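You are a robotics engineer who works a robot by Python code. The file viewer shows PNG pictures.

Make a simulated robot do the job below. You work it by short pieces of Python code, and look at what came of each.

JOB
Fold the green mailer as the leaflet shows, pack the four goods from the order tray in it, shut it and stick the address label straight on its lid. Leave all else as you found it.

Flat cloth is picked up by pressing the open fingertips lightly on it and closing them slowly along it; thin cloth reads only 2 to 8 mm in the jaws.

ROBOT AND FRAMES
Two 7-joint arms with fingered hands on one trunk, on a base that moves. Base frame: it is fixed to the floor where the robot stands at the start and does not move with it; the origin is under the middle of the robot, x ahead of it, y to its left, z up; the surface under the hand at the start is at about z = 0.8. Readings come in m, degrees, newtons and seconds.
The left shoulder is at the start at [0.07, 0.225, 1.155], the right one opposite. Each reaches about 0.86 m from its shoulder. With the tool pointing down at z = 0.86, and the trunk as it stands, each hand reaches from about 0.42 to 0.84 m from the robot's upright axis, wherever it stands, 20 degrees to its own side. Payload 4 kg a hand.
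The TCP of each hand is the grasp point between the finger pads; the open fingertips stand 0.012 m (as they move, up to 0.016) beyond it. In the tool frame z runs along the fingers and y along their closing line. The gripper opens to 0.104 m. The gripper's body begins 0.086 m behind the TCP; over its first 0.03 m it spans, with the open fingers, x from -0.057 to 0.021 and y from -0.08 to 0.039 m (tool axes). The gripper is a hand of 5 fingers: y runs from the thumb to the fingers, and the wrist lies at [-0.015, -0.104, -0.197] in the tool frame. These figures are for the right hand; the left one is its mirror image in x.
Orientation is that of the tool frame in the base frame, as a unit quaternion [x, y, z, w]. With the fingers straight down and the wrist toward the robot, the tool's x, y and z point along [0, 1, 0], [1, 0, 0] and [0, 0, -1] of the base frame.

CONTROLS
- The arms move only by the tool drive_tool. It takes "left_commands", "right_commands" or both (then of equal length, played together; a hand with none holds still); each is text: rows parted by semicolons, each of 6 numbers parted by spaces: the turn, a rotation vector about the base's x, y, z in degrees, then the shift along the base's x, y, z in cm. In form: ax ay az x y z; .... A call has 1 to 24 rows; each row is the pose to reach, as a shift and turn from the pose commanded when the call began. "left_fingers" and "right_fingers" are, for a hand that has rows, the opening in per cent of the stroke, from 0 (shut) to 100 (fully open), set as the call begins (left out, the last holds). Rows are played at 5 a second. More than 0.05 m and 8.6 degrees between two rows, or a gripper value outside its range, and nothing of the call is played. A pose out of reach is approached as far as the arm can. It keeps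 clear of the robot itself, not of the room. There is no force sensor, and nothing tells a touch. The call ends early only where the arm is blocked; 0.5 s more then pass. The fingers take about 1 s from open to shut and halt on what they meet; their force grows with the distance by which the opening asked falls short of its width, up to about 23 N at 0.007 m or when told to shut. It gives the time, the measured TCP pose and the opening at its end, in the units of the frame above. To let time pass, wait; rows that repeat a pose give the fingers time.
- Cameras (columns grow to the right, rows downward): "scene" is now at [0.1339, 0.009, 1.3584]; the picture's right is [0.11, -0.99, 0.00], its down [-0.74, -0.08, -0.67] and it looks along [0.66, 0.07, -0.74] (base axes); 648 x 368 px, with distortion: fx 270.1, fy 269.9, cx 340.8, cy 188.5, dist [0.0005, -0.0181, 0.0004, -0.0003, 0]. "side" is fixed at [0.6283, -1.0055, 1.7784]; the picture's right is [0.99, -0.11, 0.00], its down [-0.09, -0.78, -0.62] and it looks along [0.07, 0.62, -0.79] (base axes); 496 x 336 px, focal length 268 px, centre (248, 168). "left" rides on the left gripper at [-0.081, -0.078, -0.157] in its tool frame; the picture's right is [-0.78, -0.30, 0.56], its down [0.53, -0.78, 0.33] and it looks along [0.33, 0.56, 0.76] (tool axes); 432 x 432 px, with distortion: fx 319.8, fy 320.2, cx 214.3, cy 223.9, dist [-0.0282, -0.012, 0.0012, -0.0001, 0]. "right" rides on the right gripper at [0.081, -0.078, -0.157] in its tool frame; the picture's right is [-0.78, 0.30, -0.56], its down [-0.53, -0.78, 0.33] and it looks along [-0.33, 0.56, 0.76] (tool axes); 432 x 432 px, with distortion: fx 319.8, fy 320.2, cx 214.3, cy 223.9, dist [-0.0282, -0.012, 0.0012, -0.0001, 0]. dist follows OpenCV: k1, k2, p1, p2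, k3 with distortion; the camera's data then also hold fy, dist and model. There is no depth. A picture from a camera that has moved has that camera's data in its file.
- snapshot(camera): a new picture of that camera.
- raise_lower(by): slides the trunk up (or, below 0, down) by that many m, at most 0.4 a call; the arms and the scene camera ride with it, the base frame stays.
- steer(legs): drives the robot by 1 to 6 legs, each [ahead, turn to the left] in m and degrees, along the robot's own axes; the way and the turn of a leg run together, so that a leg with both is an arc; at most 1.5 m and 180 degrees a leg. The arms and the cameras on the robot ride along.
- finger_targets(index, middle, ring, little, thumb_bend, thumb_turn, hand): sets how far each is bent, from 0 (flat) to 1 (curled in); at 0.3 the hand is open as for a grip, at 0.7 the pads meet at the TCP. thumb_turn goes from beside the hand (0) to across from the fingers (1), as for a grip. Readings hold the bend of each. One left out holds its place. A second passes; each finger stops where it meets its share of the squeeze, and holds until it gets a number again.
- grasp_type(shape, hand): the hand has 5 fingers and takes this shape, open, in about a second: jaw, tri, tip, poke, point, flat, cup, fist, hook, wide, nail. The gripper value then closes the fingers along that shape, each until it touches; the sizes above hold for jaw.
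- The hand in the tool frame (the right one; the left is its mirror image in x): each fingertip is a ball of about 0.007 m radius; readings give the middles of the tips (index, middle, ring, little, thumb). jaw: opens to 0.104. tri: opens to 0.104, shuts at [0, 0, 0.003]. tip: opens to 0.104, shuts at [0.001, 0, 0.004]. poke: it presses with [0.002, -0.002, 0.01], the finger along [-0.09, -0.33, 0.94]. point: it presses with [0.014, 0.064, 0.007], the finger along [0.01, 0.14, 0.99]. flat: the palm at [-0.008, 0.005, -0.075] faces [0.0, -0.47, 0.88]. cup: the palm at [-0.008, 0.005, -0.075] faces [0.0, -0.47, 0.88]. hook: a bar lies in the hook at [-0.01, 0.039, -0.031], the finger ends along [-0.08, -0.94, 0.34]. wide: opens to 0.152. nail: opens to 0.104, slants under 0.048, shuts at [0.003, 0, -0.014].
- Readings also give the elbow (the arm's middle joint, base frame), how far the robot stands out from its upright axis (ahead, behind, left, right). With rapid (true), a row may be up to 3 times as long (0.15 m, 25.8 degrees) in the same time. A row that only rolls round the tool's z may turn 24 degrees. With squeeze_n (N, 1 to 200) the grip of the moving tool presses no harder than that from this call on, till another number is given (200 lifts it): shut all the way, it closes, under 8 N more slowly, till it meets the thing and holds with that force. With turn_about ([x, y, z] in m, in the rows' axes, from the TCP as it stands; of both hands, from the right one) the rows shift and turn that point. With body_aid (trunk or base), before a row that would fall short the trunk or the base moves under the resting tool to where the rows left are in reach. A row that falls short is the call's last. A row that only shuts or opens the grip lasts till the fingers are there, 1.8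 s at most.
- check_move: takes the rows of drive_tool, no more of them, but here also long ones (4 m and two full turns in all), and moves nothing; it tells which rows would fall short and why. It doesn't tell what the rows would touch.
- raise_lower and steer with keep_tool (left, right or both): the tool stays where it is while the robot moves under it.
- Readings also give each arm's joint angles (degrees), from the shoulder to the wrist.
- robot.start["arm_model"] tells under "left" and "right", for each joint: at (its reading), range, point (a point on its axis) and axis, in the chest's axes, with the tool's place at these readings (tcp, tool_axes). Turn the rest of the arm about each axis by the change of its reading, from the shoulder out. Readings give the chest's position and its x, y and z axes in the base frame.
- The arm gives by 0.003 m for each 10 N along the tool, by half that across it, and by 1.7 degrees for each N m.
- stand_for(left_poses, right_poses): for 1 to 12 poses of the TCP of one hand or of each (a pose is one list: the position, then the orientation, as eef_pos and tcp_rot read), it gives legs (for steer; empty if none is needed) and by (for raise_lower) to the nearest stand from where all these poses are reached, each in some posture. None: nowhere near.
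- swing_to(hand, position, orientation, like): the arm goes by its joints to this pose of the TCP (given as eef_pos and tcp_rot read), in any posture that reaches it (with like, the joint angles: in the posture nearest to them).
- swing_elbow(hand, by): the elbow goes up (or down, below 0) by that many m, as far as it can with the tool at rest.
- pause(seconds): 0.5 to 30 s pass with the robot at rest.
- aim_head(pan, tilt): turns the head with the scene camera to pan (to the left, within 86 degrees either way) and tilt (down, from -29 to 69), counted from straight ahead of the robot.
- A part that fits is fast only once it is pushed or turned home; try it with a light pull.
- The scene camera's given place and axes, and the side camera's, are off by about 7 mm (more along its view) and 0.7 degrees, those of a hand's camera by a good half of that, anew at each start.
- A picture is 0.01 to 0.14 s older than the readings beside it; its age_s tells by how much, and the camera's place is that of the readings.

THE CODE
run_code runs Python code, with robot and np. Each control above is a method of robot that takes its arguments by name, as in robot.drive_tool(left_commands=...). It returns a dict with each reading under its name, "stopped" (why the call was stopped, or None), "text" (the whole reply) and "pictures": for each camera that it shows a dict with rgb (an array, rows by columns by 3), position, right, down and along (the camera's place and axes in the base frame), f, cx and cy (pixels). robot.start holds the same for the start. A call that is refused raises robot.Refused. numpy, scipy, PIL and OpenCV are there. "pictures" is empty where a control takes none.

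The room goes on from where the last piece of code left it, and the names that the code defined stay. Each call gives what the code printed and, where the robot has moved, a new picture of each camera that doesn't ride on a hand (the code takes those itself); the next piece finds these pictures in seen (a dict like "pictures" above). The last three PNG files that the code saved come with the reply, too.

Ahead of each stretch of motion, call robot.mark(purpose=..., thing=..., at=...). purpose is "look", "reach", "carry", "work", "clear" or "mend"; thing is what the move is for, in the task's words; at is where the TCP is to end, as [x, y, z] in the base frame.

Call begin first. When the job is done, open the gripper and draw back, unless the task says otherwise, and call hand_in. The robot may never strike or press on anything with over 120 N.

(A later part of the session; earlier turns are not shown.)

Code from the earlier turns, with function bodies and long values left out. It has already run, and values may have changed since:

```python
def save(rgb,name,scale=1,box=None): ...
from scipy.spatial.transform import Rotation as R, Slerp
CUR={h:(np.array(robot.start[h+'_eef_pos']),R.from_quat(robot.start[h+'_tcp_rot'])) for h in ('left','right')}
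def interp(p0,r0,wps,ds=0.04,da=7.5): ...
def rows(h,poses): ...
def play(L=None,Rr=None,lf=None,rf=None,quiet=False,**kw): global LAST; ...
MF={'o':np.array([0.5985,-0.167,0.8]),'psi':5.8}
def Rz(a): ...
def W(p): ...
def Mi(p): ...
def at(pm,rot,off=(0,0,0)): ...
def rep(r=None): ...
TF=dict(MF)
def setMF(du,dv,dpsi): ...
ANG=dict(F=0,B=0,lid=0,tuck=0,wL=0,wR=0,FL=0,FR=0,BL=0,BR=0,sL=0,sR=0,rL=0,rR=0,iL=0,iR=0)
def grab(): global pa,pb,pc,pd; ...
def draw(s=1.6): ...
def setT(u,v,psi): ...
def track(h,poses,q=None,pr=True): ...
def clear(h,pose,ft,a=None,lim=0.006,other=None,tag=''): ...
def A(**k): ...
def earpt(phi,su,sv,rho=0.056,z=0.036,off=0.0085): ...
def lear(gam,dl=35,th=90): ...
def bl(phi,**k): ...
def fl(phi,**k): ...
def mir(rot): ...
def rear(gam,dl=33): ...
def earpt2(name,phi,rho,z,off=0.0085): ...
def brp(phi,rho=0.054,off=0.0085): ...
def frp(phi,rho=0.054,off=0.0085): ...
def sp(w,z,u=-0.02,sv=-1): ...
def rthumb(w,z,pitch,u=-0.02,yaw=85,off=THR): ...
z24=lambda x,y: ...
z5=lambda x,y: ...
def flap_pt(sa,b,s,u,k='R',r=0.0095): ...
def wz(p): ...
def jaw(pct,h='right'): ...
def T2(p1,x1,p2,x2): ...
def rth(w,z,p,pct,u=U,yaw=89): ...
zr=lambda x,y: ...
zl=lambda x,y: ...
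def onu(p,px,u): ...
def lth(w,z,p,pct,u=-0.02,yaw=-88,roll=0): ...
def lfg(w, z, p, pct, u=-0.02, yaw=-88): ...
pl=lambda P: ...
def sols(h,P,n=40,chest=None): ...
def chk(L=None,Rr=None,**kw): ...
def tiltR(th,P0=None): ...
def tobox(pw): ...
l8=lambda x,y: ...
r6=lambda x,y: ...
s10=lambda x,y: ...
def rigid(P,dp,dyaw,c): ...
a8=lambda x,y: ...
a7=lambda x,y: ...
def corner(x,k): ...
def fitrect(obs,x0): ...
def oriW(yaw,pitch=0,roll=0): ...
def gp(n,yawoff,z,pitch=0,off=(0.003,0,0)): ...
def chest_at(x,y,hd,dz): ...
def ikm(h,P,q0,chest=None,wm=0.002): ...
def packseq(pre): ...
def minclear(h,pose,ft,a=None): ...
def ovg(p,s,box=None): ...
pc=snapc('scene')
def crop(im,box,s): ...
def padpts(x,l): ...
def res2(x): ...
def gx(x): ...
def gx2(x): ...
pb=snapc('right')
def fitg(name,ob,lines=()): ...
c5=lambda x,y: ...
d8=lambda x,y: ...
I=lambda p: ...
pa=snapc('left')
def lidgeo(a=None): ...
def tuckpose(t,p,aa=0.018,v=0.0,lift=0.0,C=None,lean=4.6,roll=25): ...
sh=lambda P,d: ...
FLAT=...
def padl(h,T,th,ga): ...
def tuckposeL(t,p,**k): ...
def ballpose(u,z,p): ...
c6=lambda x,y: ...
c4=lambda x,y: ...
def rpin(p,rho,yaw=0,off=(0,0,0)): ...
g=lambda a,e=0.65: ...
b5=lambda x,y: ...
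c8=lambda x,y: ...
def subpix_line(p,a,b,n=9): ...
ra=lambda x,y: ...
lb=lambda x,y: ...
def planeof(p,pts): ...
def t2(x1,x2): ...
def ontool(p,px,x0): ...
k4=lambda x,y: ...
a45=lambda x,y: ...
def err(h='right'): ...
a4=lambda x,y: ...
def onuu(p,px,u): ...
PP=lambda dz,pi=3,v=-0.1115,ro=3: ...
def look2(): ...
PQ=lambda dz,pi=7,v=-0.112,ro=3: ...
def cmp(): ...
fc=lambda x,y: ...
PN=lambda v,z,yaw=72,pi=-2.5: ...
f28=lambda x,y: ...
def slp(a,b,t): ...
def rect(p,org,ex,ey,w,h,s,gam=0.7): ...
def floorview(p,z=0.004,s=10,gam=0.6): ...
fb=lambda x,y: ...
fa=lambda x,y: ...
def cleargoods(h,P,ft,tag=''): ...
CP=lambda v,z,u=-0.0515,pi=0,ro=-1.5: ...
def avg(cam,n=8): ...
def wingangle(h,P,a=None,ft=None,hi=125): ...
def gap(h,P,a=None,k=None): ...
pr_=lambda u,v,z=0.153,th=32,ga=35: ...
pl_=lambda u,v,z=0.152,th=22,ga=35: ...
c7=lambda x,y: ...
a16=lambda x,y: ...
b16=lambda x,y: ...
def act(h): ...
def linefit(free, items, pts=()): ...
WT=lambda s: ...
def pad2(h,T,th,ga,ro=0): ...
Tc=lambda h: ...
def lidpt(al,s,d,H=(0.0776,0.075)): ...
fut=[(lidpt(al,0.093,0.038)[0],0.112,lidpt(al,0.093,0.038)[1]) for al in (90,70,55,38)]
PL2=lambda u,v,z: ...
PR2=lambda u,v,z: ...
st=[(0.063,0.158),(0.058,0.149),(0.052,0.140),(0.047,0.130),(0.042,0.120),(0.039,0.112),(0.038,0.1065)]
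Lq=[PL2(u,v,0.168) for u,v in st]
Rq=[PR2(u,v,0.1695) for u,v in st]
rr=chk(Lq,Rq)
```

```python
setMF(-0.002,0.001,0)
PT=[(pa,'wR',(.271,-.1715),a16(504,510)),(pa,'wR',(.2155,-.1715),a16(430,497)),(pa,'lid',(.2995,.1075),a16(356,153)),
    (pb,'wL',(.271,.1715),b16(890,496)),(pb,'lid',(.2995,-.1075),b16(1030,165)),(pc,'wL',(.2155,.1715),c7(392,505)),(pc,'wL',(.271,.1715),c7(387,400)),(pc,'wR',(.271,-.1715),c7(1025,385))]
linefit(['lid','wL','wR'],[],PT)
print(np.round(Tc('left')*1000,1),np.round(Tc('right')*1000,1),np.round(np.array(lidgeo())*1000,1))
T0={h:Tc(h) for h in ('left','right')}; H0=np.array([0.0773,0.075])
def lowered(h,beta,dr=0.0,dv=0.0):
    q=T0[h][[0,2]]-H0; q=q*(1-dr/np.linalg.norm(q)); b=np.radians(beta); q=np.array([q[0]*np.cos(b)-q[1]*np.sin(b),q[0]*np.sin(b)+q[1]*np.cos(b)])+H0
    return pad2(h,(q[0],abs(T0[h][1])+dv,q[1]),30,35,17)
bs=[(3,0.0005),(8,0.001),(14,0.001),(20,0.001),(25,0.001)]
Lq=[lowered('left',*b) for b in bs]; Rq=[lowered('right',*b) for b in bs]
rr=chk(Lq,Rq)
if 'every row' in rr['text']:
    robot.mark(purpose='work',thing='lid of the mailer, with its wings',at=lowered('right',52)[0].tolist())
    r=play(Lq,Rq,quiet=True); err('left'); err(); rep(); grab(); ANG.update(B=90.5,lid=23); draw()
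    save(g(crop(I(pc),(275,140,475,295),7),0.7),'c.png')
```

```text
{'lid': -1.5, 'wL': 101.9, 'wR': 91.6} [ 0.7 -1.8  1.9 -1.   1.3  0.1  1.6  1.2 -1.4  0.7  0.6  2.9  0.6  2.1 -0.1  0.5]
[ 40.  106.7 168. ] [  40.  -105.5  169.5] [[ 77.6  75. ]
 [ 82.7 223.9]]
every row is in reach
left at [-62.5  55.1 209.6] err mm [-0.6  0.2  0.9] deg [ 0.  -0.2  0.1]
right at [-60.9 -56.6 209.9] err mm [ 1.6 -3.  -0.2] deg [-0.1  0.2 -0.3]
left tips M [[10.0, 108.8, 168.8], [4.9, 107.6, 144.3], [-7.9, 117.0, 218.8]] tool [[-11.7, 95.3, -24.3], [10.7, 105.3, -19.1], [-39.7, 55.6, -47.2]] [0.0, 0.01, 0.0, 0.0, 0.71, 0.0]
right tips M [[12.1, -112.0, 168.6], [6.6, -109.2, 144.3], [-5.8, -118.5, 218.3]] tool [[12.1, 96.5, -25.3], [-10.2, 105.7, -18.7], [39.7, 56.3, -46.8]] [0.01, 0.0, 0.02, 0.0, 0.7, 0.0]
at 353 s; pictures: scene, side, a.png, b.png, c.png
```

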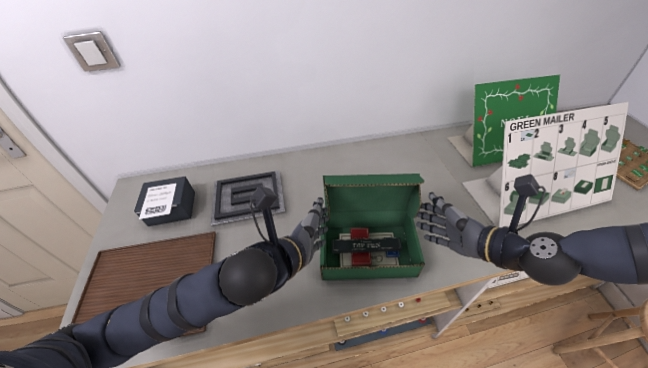

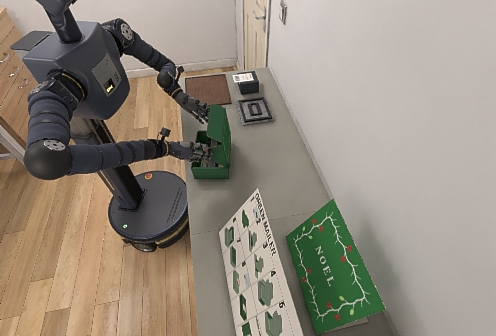

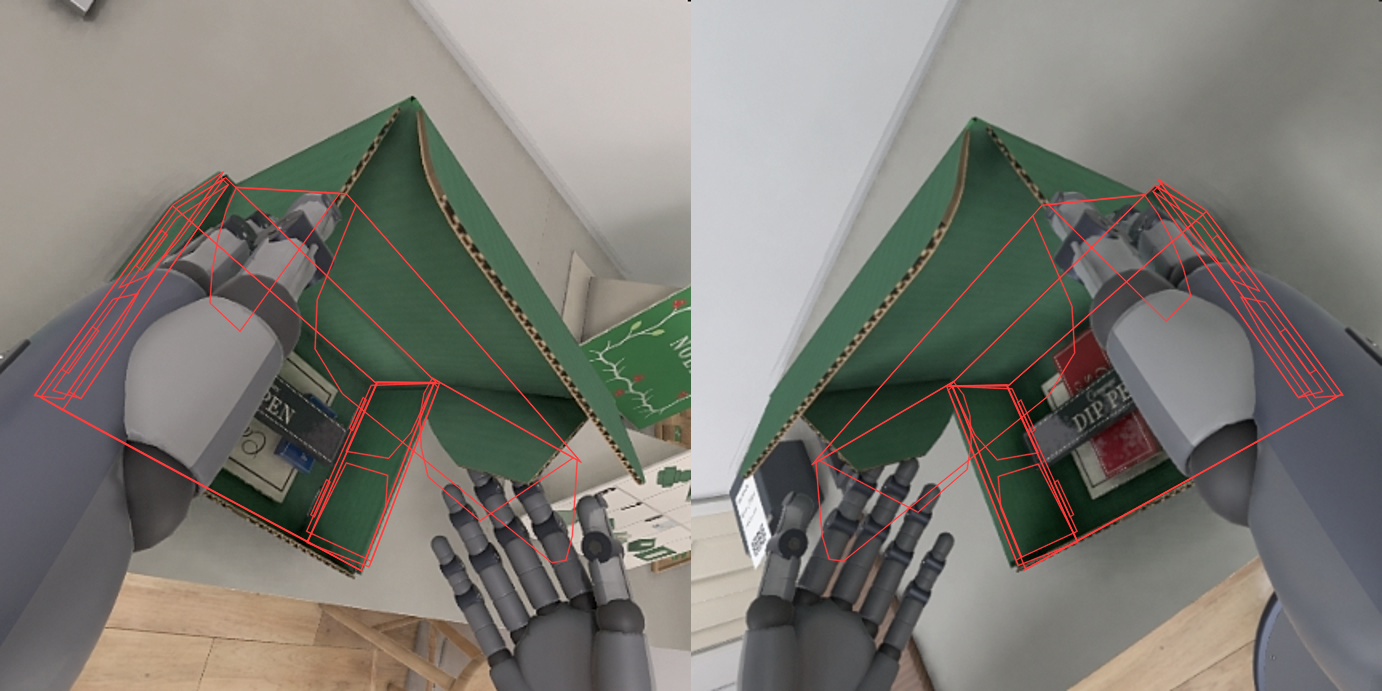

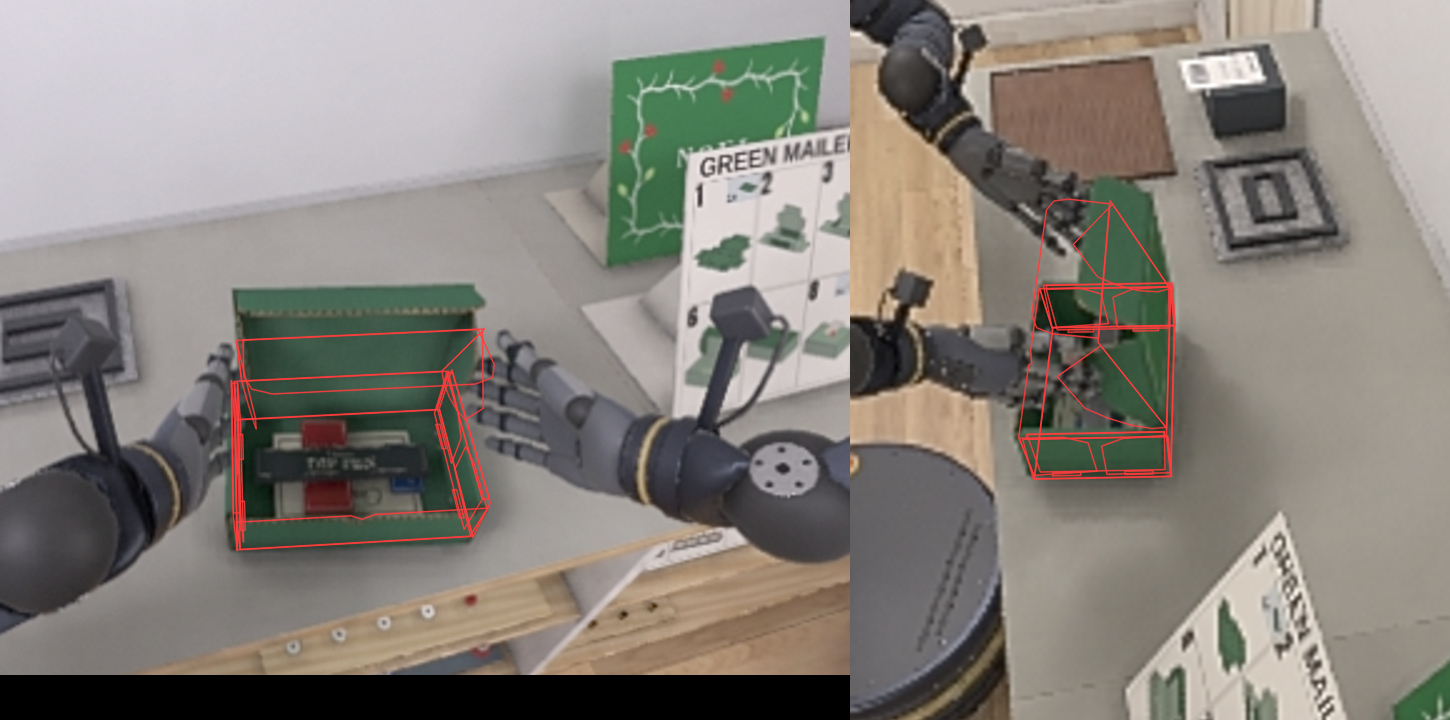

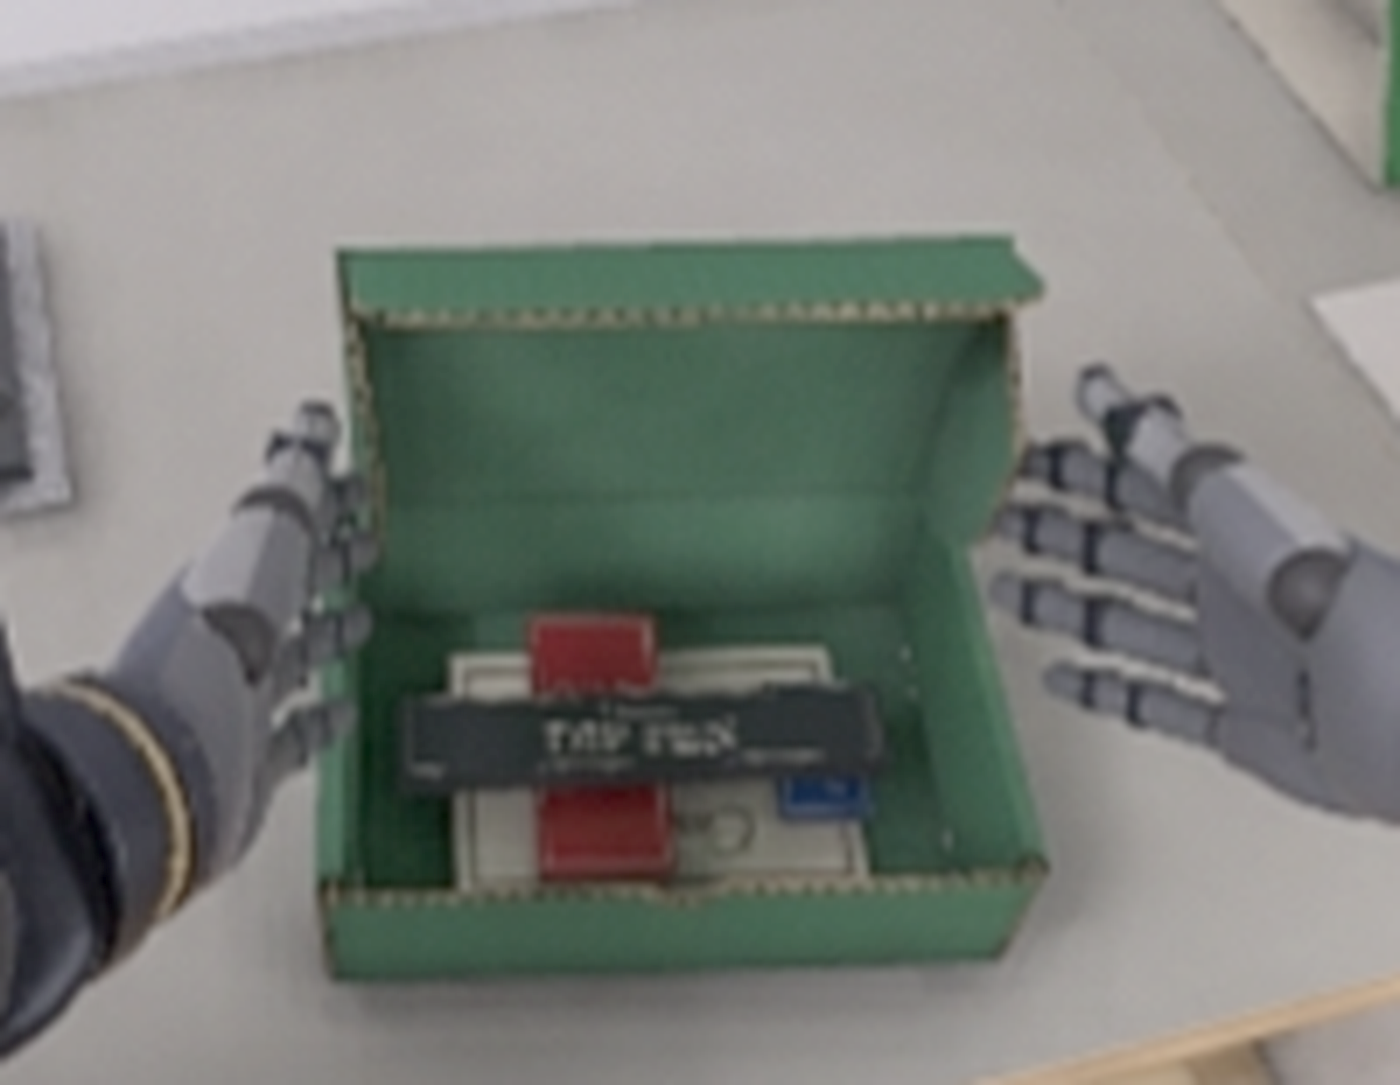

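```python
c7=lambda x,y:(275+x/7-0.5,140+y/7-0.5)
ANG.update(lid=5,B=90,wL=97,wR=92)
PT=[(pa,'wR',(.271,-.1715),a16(531,483)),(pa,'wR',(.2155,-.1715),a16(460,467)),(pa,'lid',(.2995,.1075),a16(412,98)),(pa,'tuck',(.3665,-.08),a16(640,478)),
    (pb,'wL',(.271,.1715),b16(862,471)),(pb,'wL',(.2155,.1715),b16(930,455)),(pb,'lid',(.2995,-.1075),b16(975,119)),(pa,'sR',(.078,-.192),a16(436,383)),(pb,'sL',(.078,.192),b16(948,384)),
    (pc,'base',(-.078,.1185,0),c7(330,978)),(pc,'base',(-.078,-.1185,0),c7(1000,958)),(pc,'lid',(.2995,.1075),c7(337,250)),(pc,'lid',(.2995,-.1075),c7(1014,238))]
linefit(['u','v','psi','lid','wL','wR','tuck'],[(pa,'tuck',(.3665,.08),(.3665,-.08),[a16(470,250),a16(560,365)]),(pb,'tuck',(.3665,.08),(.3665,-.08),[b16(915,265),b16(830,375)])],PT)
t=Rz(-TF['psi']).apply(MF['o']-TF['o']); print(np.round(t*1000,1),MF['psi']-TF['psi']); draw()
def lidframe(al,H=(0.0775,0.075)):
    al=np.radians(al); return np.array([H[0],0,H[1]]),np.array([-np.cos(al),0,np.sin(al)]),np.array([-np.sin(al),0,-np.cos(al)])
def lp(h,al,s,d,w): 
    o,es,ed=lidframe(al); return o+s*es+d*ed+np.array([0,w if h=='left' else -w,0])
def corner(h,al,Ath,Bf,kap,t=57):
    a=lp(h,al,*Ath); b=lp(h,al,*Bf); y=(b-a)/np.linalg.norm(b-a); o,es,ed=lidframe(al); tt=np.radians(t)
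    n=np.sin(tt)*es-np.cos(tt)*ed; z=-n+y*(n@y); z/=np.linalg.norm(z); sg=1 if h=='left' else -1
    z=R.from_rotvec(y*np.radians(kap)*sg).apply(z); rot=Rz(MF['psi'])*R.from_matrix(np.c_[np.cross(y,z),y,z])
    pct=(np.linalg.norm(b-a)-0.015)/0.104*100
    return at(a,rot,jaw(pct,h)[4]),pct
Ath=(0.104,0.038,0.112); Bf=(0.164,0.008,0.05)
for kap in (-15,0,15,30):
    for h in ('left','right'):
        Ps=[corner(h,al,Ath,Bf,kap)[0] for al in (90,72,54,36)]; pct=corner(h,90,Ath,Bf,kap)[1]
        print(h,kap,round(pct),'z',np.round(Rz(-MF['psi']).apply(Ps[0][1].apply([0,0,1])),2),np.round(Rz(-MF['psi']).apply(Ps[-1][1].apply([0,0,1])),2),'turn from now',round(np.degrees((Ps[0][1]*CUR[h][1].inv()).magnitude())))
        rr=robot.check_move(**{h+'_commands':rows(h,Ps)}); print('   ',rr['text'].split('\n')[0][:200])
        if h=='left': clear(h,Ps[0],jaw(pct,h),A(lid=0,B=90,wL=97,wR=97),lim=0.008,other=(corner('right',90,Ath,Bf,kap)[0],jaw(pct)),tag='    ')
```

```text
{'u': -0.9, 'v': 1.4, 'psi': -0.5, 'lid': 5.8, 'wL': 101.7, 'wR': 90.8, 'tuck': 55.8} [ 3.3  0.2 -2.8 -2.   2.  -0.4  0.7 -2.4  0.5  0.6  0.2 -2.1 -0.2  0.9  1.1 -0.3  0.7  1.6  1.1  0.9 -1.4  1.3  1.9  0.8  0.5 -0.9  0.5  1.6 -0.3 -0.2]
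[-40.9   7.2   0. ] -11.03613067315744
left -15 73 z [-0.65 -0.67 -0.37] [-0.08 -0.67 -0.74] turn from now 111
    every row is in reach
     lid/mid 5; lid/midT -2; lid/ringT 5; tuck/idx 6; tuck/idxT -1; tuck/mid 5; tuck/midT -4; tuck/ringT 5; wL/th 7; wL/thT -0
right -15 73 z [-0.65  0.67 -0.37] [-0.08  0.67 -0.74] turn from now 111
    right hand would fall short: row 1, 2 (row 1: the arm is stretched; short by 0.016 m and 14.0 degrees; another posture of the arm reaches the last pose; with body_aid the robot looks for a place from 
left 0 73 z [-0.45 -0.72 -0.53] [ 0.16 -0.72 -0.67] turn from now 113
    every row is in reach
     lid/mid 8; lid/midT -1; tuck/idx 5; tuck/idxT -2; tuck/mid 7; tuck/midT -2; wL/thT -0
right 0 73 z [-0.45  0.72 -0.53] [ 0.16  0.72 -0.67] turn from now 112
    every row is in reach
left 15 73 z [-0.22 -0.73 -0.65] [ 0.4  -0.73 -0.55] turn from now 115
    every row is in reach
     lid/midT 1; tuck/idx 4; tuck/idxT -3; tuck/midT 0; wL/thT -0
right 15 73 z [-0.22  0.73 -0.65] [ 0.4   0.73 -0.55] turn from now 115
    every row is in reach
left 30 73 z [ 0.03 -0.69 -0.73] [ 0.6  -0.69 -0.4 ] turn from now 119
    every row is in reach
     lid/midT 3; tuck/idx 2; tuck/idxT -4; tuck/midT 2; wL/thT -0
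right 30 73 z [ 0.03  0.69 -0.73] [ 0.6   0.69 -0.4 ] turn from now 118
    every row is in reach
at 353 s; pictures: scene, side, a.png, b.png
```

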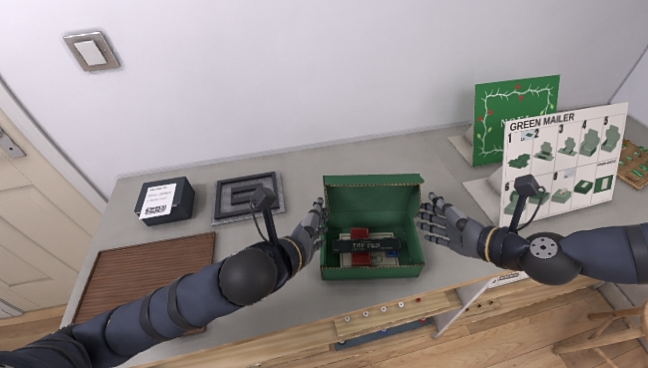

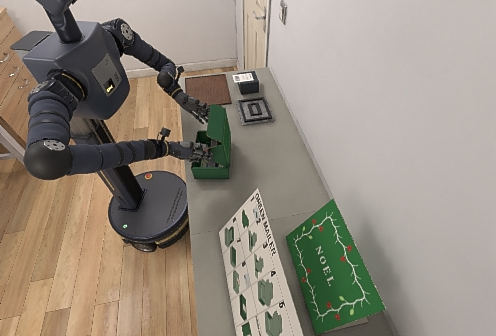

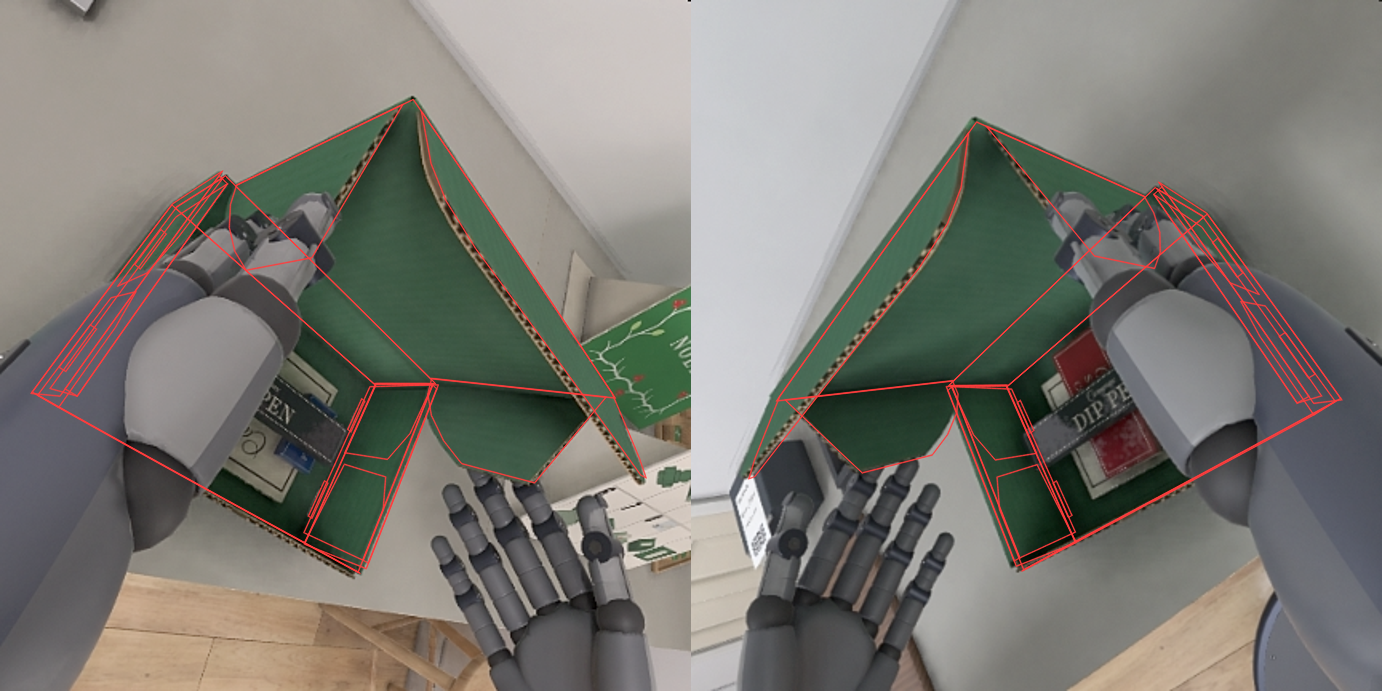

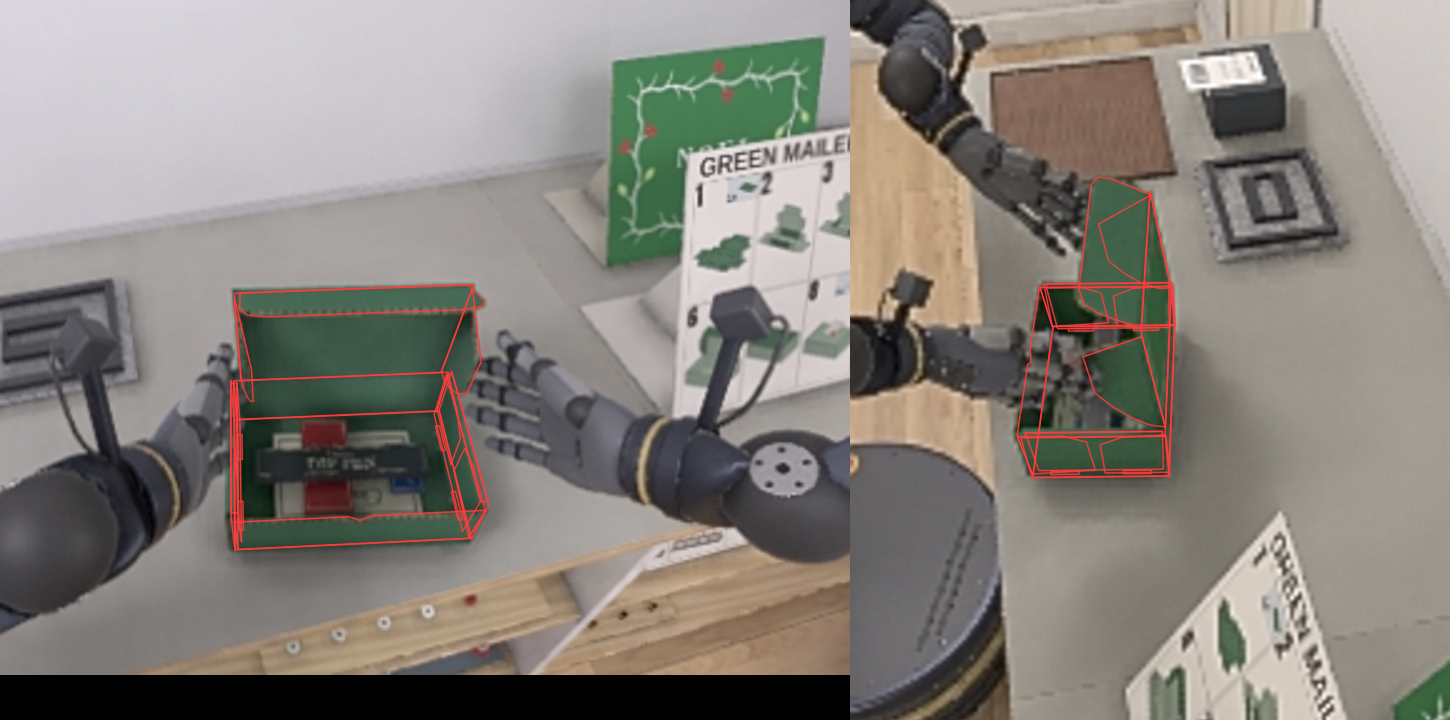

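```python
setT(-41.3,7.2,-10.7)
def corner(h,al,Ath=(0.104,0.038,0.1105),x=0.014,w=0.05,kap=18,t=57,pre=0.0):
    tt=np.radians(t); o,es,ed=lidframe(al); n=np.sin(tt)*es-np.cos(tt)*ed
    a=lp(h,al,*Ath); b=lp(h,al,0.149+x*np.cos(tt),x*np.sin(tt),w)+n*(0.0085-pre)
    y=(b-a)/np.linalg.norm(b-a); z=-n+y*(n@y); z/=np.linalg.norm(z); sg=1 if h=='left' else -1
    z=R.from_rotvec(y*np.radians(kap)*sg).apply(z); pct=(np.linalg.norm(b-a)-0.015)/0.104*100
    J=jaw(pct,h); yt=J[0]-J[4]; yt/=np.linalg.norm(yt); zt=np.array([0,0,1.])-yt*yt[2]; zt/=np.linalg.norm(zt)
    rot=Rz(MF['psi'])*R.from_matrix(np.c_[np.cross(y,z),y,z]@np.c_[np.cross(yt,zt),yt,zt].T)
    return at(a,rot,J[4]),pct
PCT=corner('left',90)[1]; print(PCT)
def shm(P,h,du,dw,dz): return (P[0]+Rz(MF['psi']).apply([du,dw if h=='left' else -dw,dz]),P[1])
Arest=A(lid=0,B=89,wL=62,wR=57,tuck=56); plan={}
for h in ('left','right'):
    C0=corner(h,90)[0]; c=CUR[h]; T=Tc(h); PRE=shm(C0,h,0.014,0.045,0.02)
    p1=shm(c,h,0.008,0.014,0.003); p2=shm(c,h,0.02,0.04,0.008)
    sg=1 if h=='left' else -1
    MID=(W((0.0,sg*0.20,0.245)),slp(c[1],C0[1],0.45))
    s1=[p1,p2]+interp(*p2,[(W((-0.02,sg*0.165,0.232)),slp(c[1],C0[1],0.22)),MID],0.04,8.4)
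    s2=interp(*MID,[(W((0.045,sg*0.165,0.245)),slp(c[1],C0[1],0.8)),PRE],0.04,8.4)
    plan[h]=(s1,s2,PRE,C0); print(h,len(s1),len(s2),np.round(Mi(PRE[0])*1000))
for h,oh in (('left','right'),('right','left')):
    s1,s2,PRE,C0=plan[h]
    for i,P in enumerate(s1): clear(h,P,FLAT[h],Arest,lim=0.012,tag=h[0]+'a%d'%i)
    clear(h,s1[-1],jaw(100,h),Arest,lim=0.03,tag=h[0]+'jaw')
    for i,P in enumerate(s2): clear(h,P,jaw(PCT+max(0,27-9*i),h),Arest,lim=0.015,tag=h[0]+'b%d'%i)
    for al in (90,60,32): clear(h,corner(h,al)[0],jaw(PCT,h),A(lid=90-al,B=90,wL=99,wR=99),lim=0.008,other=(corner(oh,al)[0],jaw(PCT,oh)),tag=h[0]+str(al))
rr=chk(plan['left'][0]+plan['left'][1]+[corner('left',al)[0] for al in (90,70,50,32)],plan['right'][0]+plan['right'][1]+[corner('right',al)[0] for al in (90,70,50,32)])
```

```text
72.56730025743181
left 9 8 [ 72. 128. 229.]
right 9 8 [  72. -128.  229.]
la0 wL/idx 5; wL/idxT 9; wL/mid 11; wL/midT 12
la1 wL/idx 6; wL/idxT 2; wL/mid 5; wL/midT -0
la2 
la3 
la4 
la5 
la6 
la7 
la8 
ljaw 
lb0 
lb1 
lb2 
lb3 
lb4 
lb5 
lb6 
lb7 
l90 lid/idxT 7; lid/midT 3; tuck/idx 6; tuck/idxT -1; tuck/midT 3; wL/thT -1
l60 lid/idxT 7; lid/midT 2; tuck/idx 5; tuck/idxT -1; tuck/midT 2; wL/thT -1
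l32 lid/idxT 7; lid/midT 2; tuck/idx 5; tuck/idxT -1; tuck/midT 2; wL/thT -1
ra0 wR/idx 10
ra1 wR/idx 3; wR/idxT -2; wR/mid 4; wR/midT -4
ra2 
ra3 
ra4 
ra5 
ra6 
ra7 
ra8 
rjaw 
rb0 
rb1 
rb2 
rb3 
rb4 
rb5 
rb6 
rb7 
r90 lid/idxT 7; lid/midT 3; tuck/idx 6; tuck/idxT -1; tuck/midT 3; wR/thT -1
r60 lid/idxT 7; lid/midT 2; tuck/idx 5; tuck/idxT -1; tuck/midT 2; wR/thT -1
r32 lid/idxT 7; lid/midT 2; tuck/idx 5; tuck/idxT -1; tuck/midT 2; wR/thT -1
every row is in reach
at 353 s; pictures: scene, side
```

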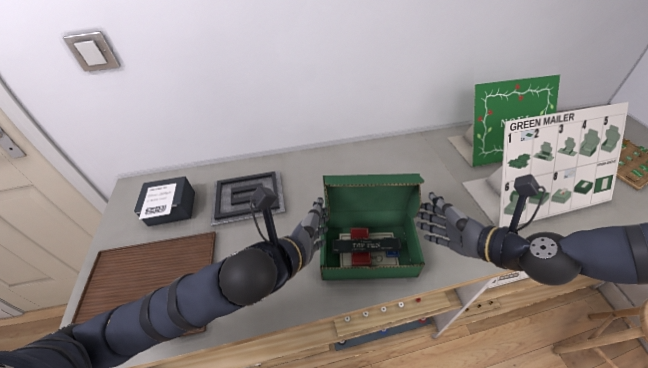

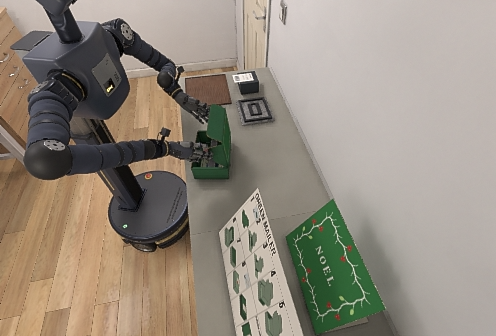

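```python
robot.mark(purpose='mend',thing='lid of the mailer, with its wings (new hold at the corners)',at=plan['right'][3][0].tolist())
r=play(plan['left'][0],plan['right'][0],quiet=True)
r=robot.grasp_type(shape='jaw',hand='left'); r=robot.grasp_type(shape='jaw',hand='right'); LAST=r
r=play(plan['left'][1],plan['right'][1],lf=72.5,rf=72.5); err('left'); err(); rep(); grab(); ANG.update(Arest); draw()
save(g(crop(I(pc),(275,120,475,295),6.5),0.7),'c.png')
```

```text
t 359.4 stopped None
  left [ 0.6356 -0.0368  1.0297] err mm [-0.5 -0.1  0.3] deg [ 0.  -0.1 -0.1] w 0.0773 q [55.3, 52.8, -68.6, 88.3, -23.1, 40.6, 110.9]
  right [ 0.6156 -0.2934  1.0299] err mm [ 2.1 -1.9  0.5] deg [ 0.3 -0.   0.1] w 0.0737 q [56.0, 30.6, -43.8, 50.0, 133.7, -84.8, -65.7]
left at [ 71.6 127.8 229.7] err mm [-0.5 -0.1  0.3] deg [ 0.  -0.1 -0.1]
right at [  74.3 -129.6  229.9] err mm [ 2.3 -1.7  0.5] deg [0.3 0.  0.1]
left tips M [[83.0, 95.2, 257.8], [99.7, 97.2, 252.0], [53.5, 155.4, 198.7]] tool [[-6.2, 43.9, 3.9], [11.5, 45.6, 3.7], [0.6, -45.2, 2.6]] [0.41, 0.41, 0.41, 0.41, 0.4, 0.99]
right tips M [[86.0, -96.3, 257.7], [102.3, -99.2, 252.7], [55.1, -157.4, 198.5]] tool [[6.0, 44.3, 4.9], [-11.2, 45.7, 3.5], [0.3, -46.0, 2.7]] [0.41, 0.41, 0.41, 0.41, 0.42, 0.99]
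at 359 s; pictures: scene, side, a.png, b.png, c.png
```

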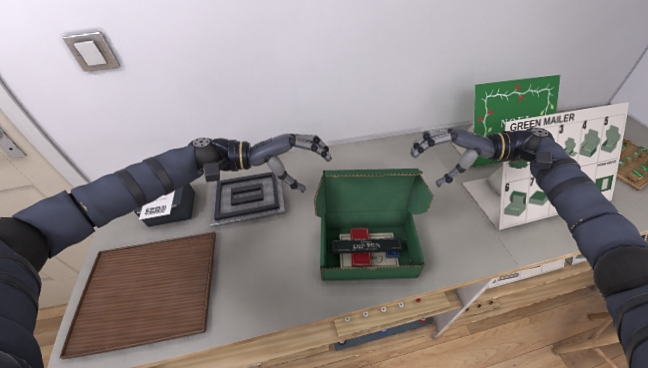

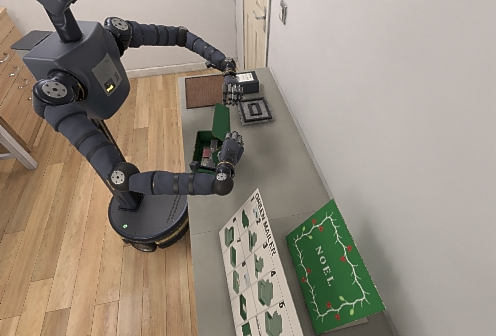

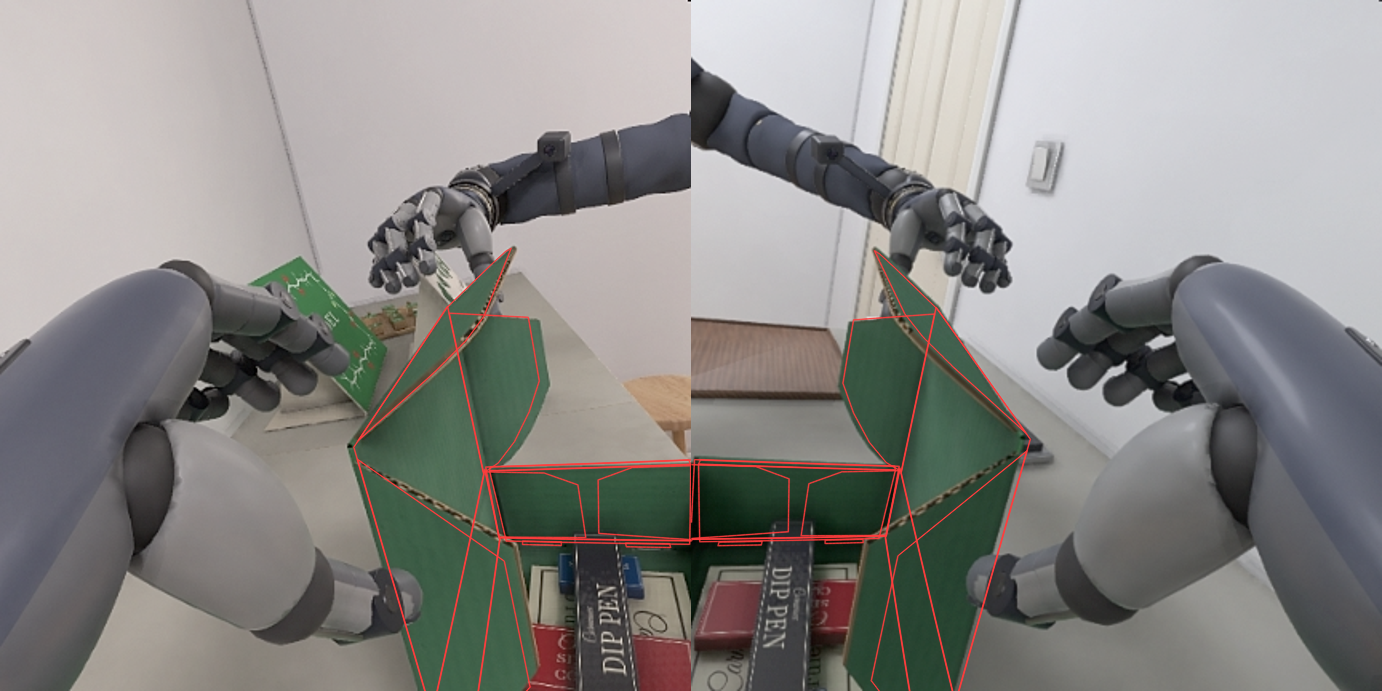

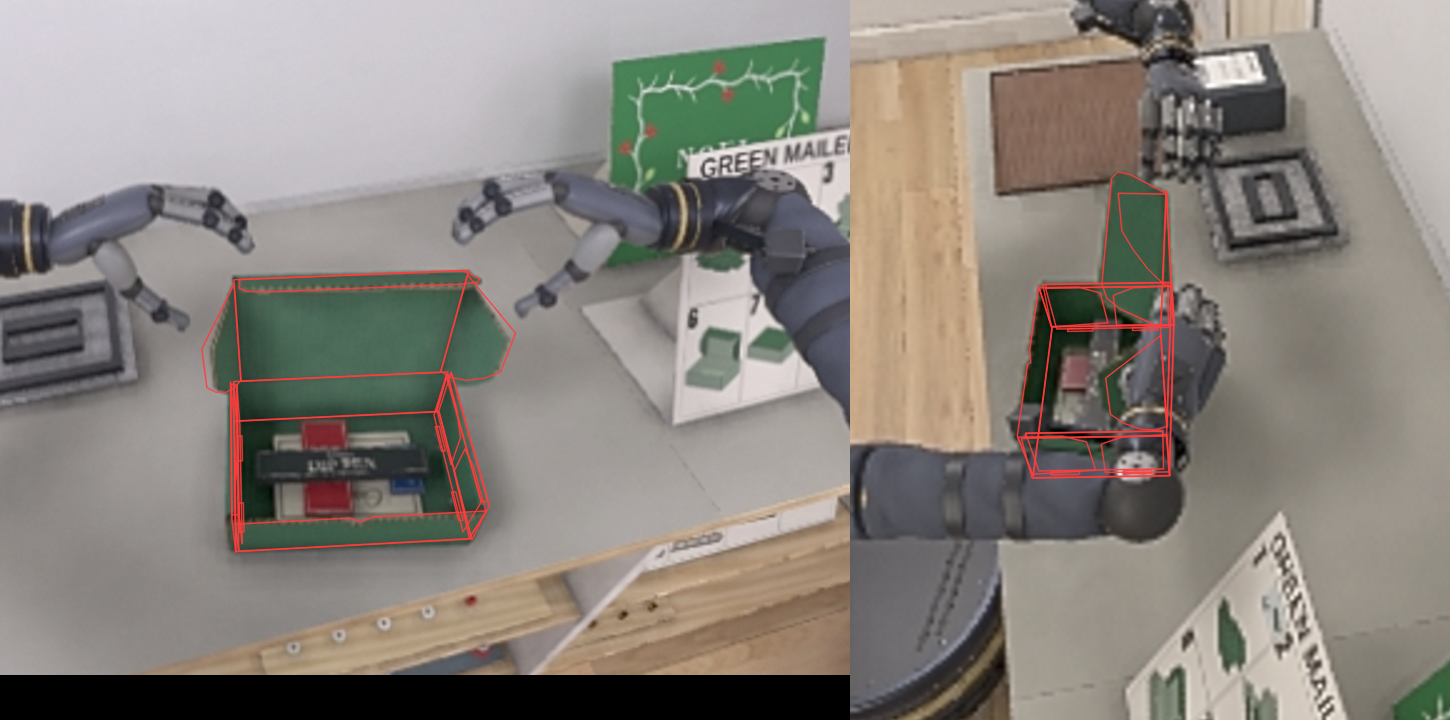

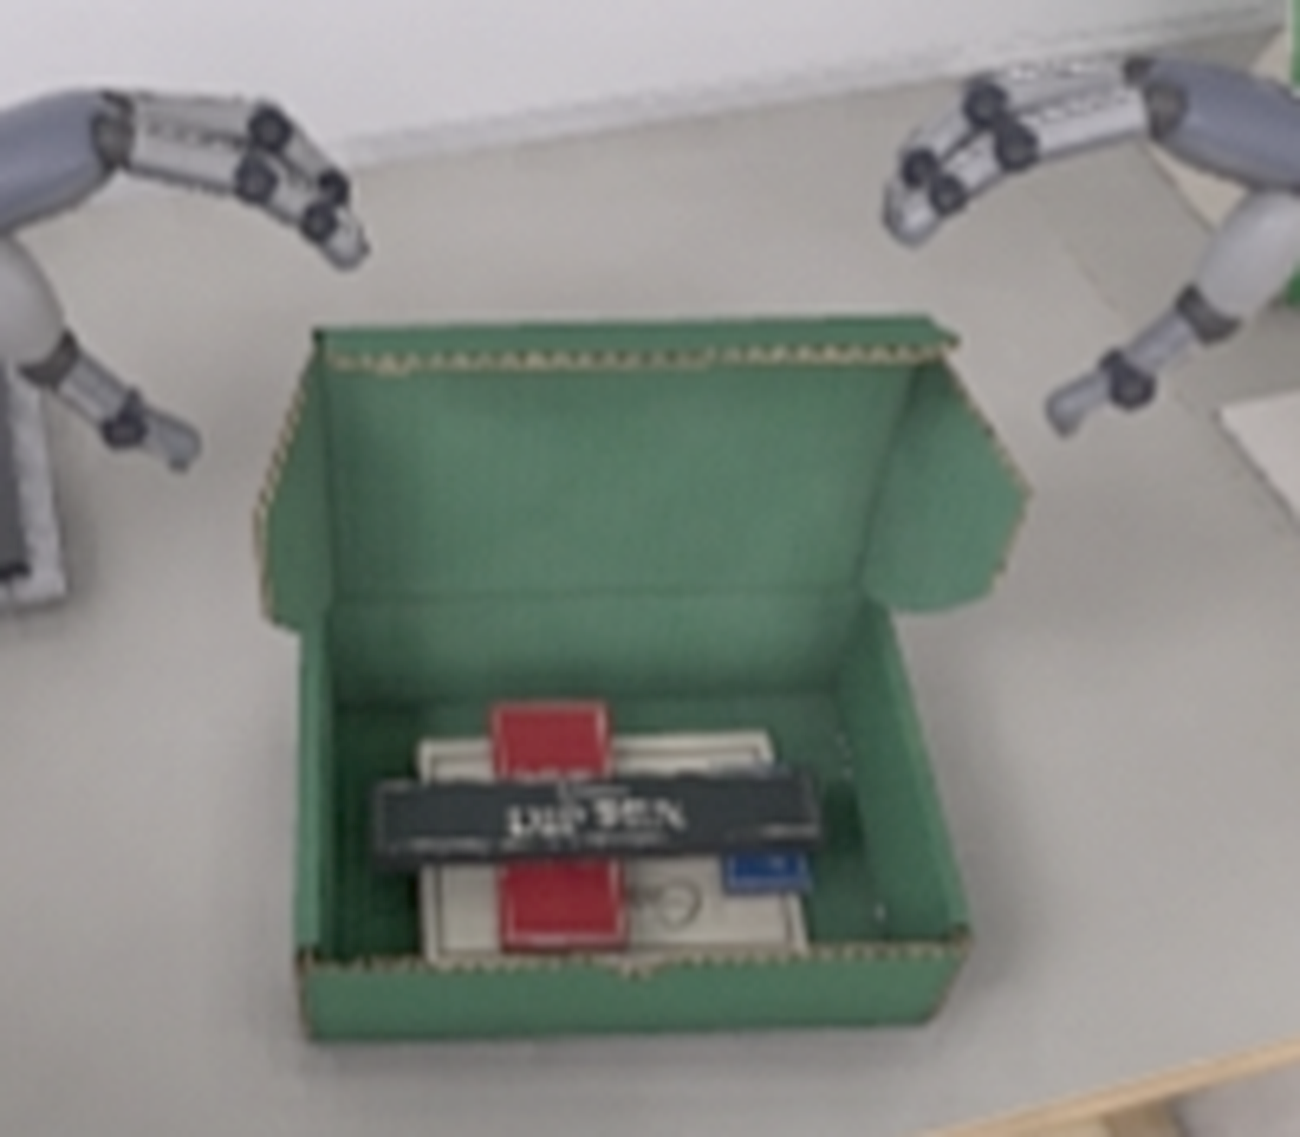

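```python
OFF={'left':(0.0,-0.0015,0.0),'right':(-0.0015,-0.003,0.0)}
CN=lambda h,al,pre=0.002,du=0,dw=0,dz=0:shm(corner(h,al,pre=pre)[0],h,OFF[h][0]+du,OFF[h][1]+dw,OFF[h][2]+dz)
def seqc(h): return [CN(h,91,0,0.009,0.027,0.011),CN(h,91,0,0.004,0.014,0.006),CN(h,91,0,0.001,0.005,0.003),CN(h,90,0.001),CN(h,86),CN(h,81)]
Lq,Rq=seqc('left'),seqc('right')
robot.mark(purpose='work',thing='lid of the mailer, with its wings',at=CN('right',33)[0].tolist())
r=play(Lq,Rq,quiet=True); err('left'); err(); rep(); grab(); ANG.update(wR=98,wL=98,B=90,lid=8,tuck=60); draw()
save(g(crop(I(pc),(275,120,475,295),6.5),0.7),'c.png')
```

```text
left at [ 36.4  82.4 203.6] err mm [-0.5  1.  -0.3] deg [0.2 0.  0.3]
right at [ 37.  -82.7 204.4] err mm [ 1.6 -2.9  0.5] deg [ 0.3 -0.1 -0.2]
left tips M [[44.0, 48.3, 233.6], [60.8, 51.4, 229.5], [22.8, 110.4, 169.8]] tool [[-6.1, 45.4, 4.0], [11.5, 45.6, 3.7], [0.2, -45.9, 3.3]] [0.41, 0.41, 0.43, 0.44, 0.41, 0.99]
right tips M [[44.2, -49.0, 233.3], [61.1, -52.0, 230.9], [23.1, -111.8, 169.7]] tool [[6.0, 44.3, 4.9], [-11.2, 45.7, 3.5], [-0.2, -47.3, 2.8]] [0.41, 0.41, 0.41, 0.41, 0.4, 0.99]
at 361 s; pictures: scene, side, a.png, b.png, c.png
```

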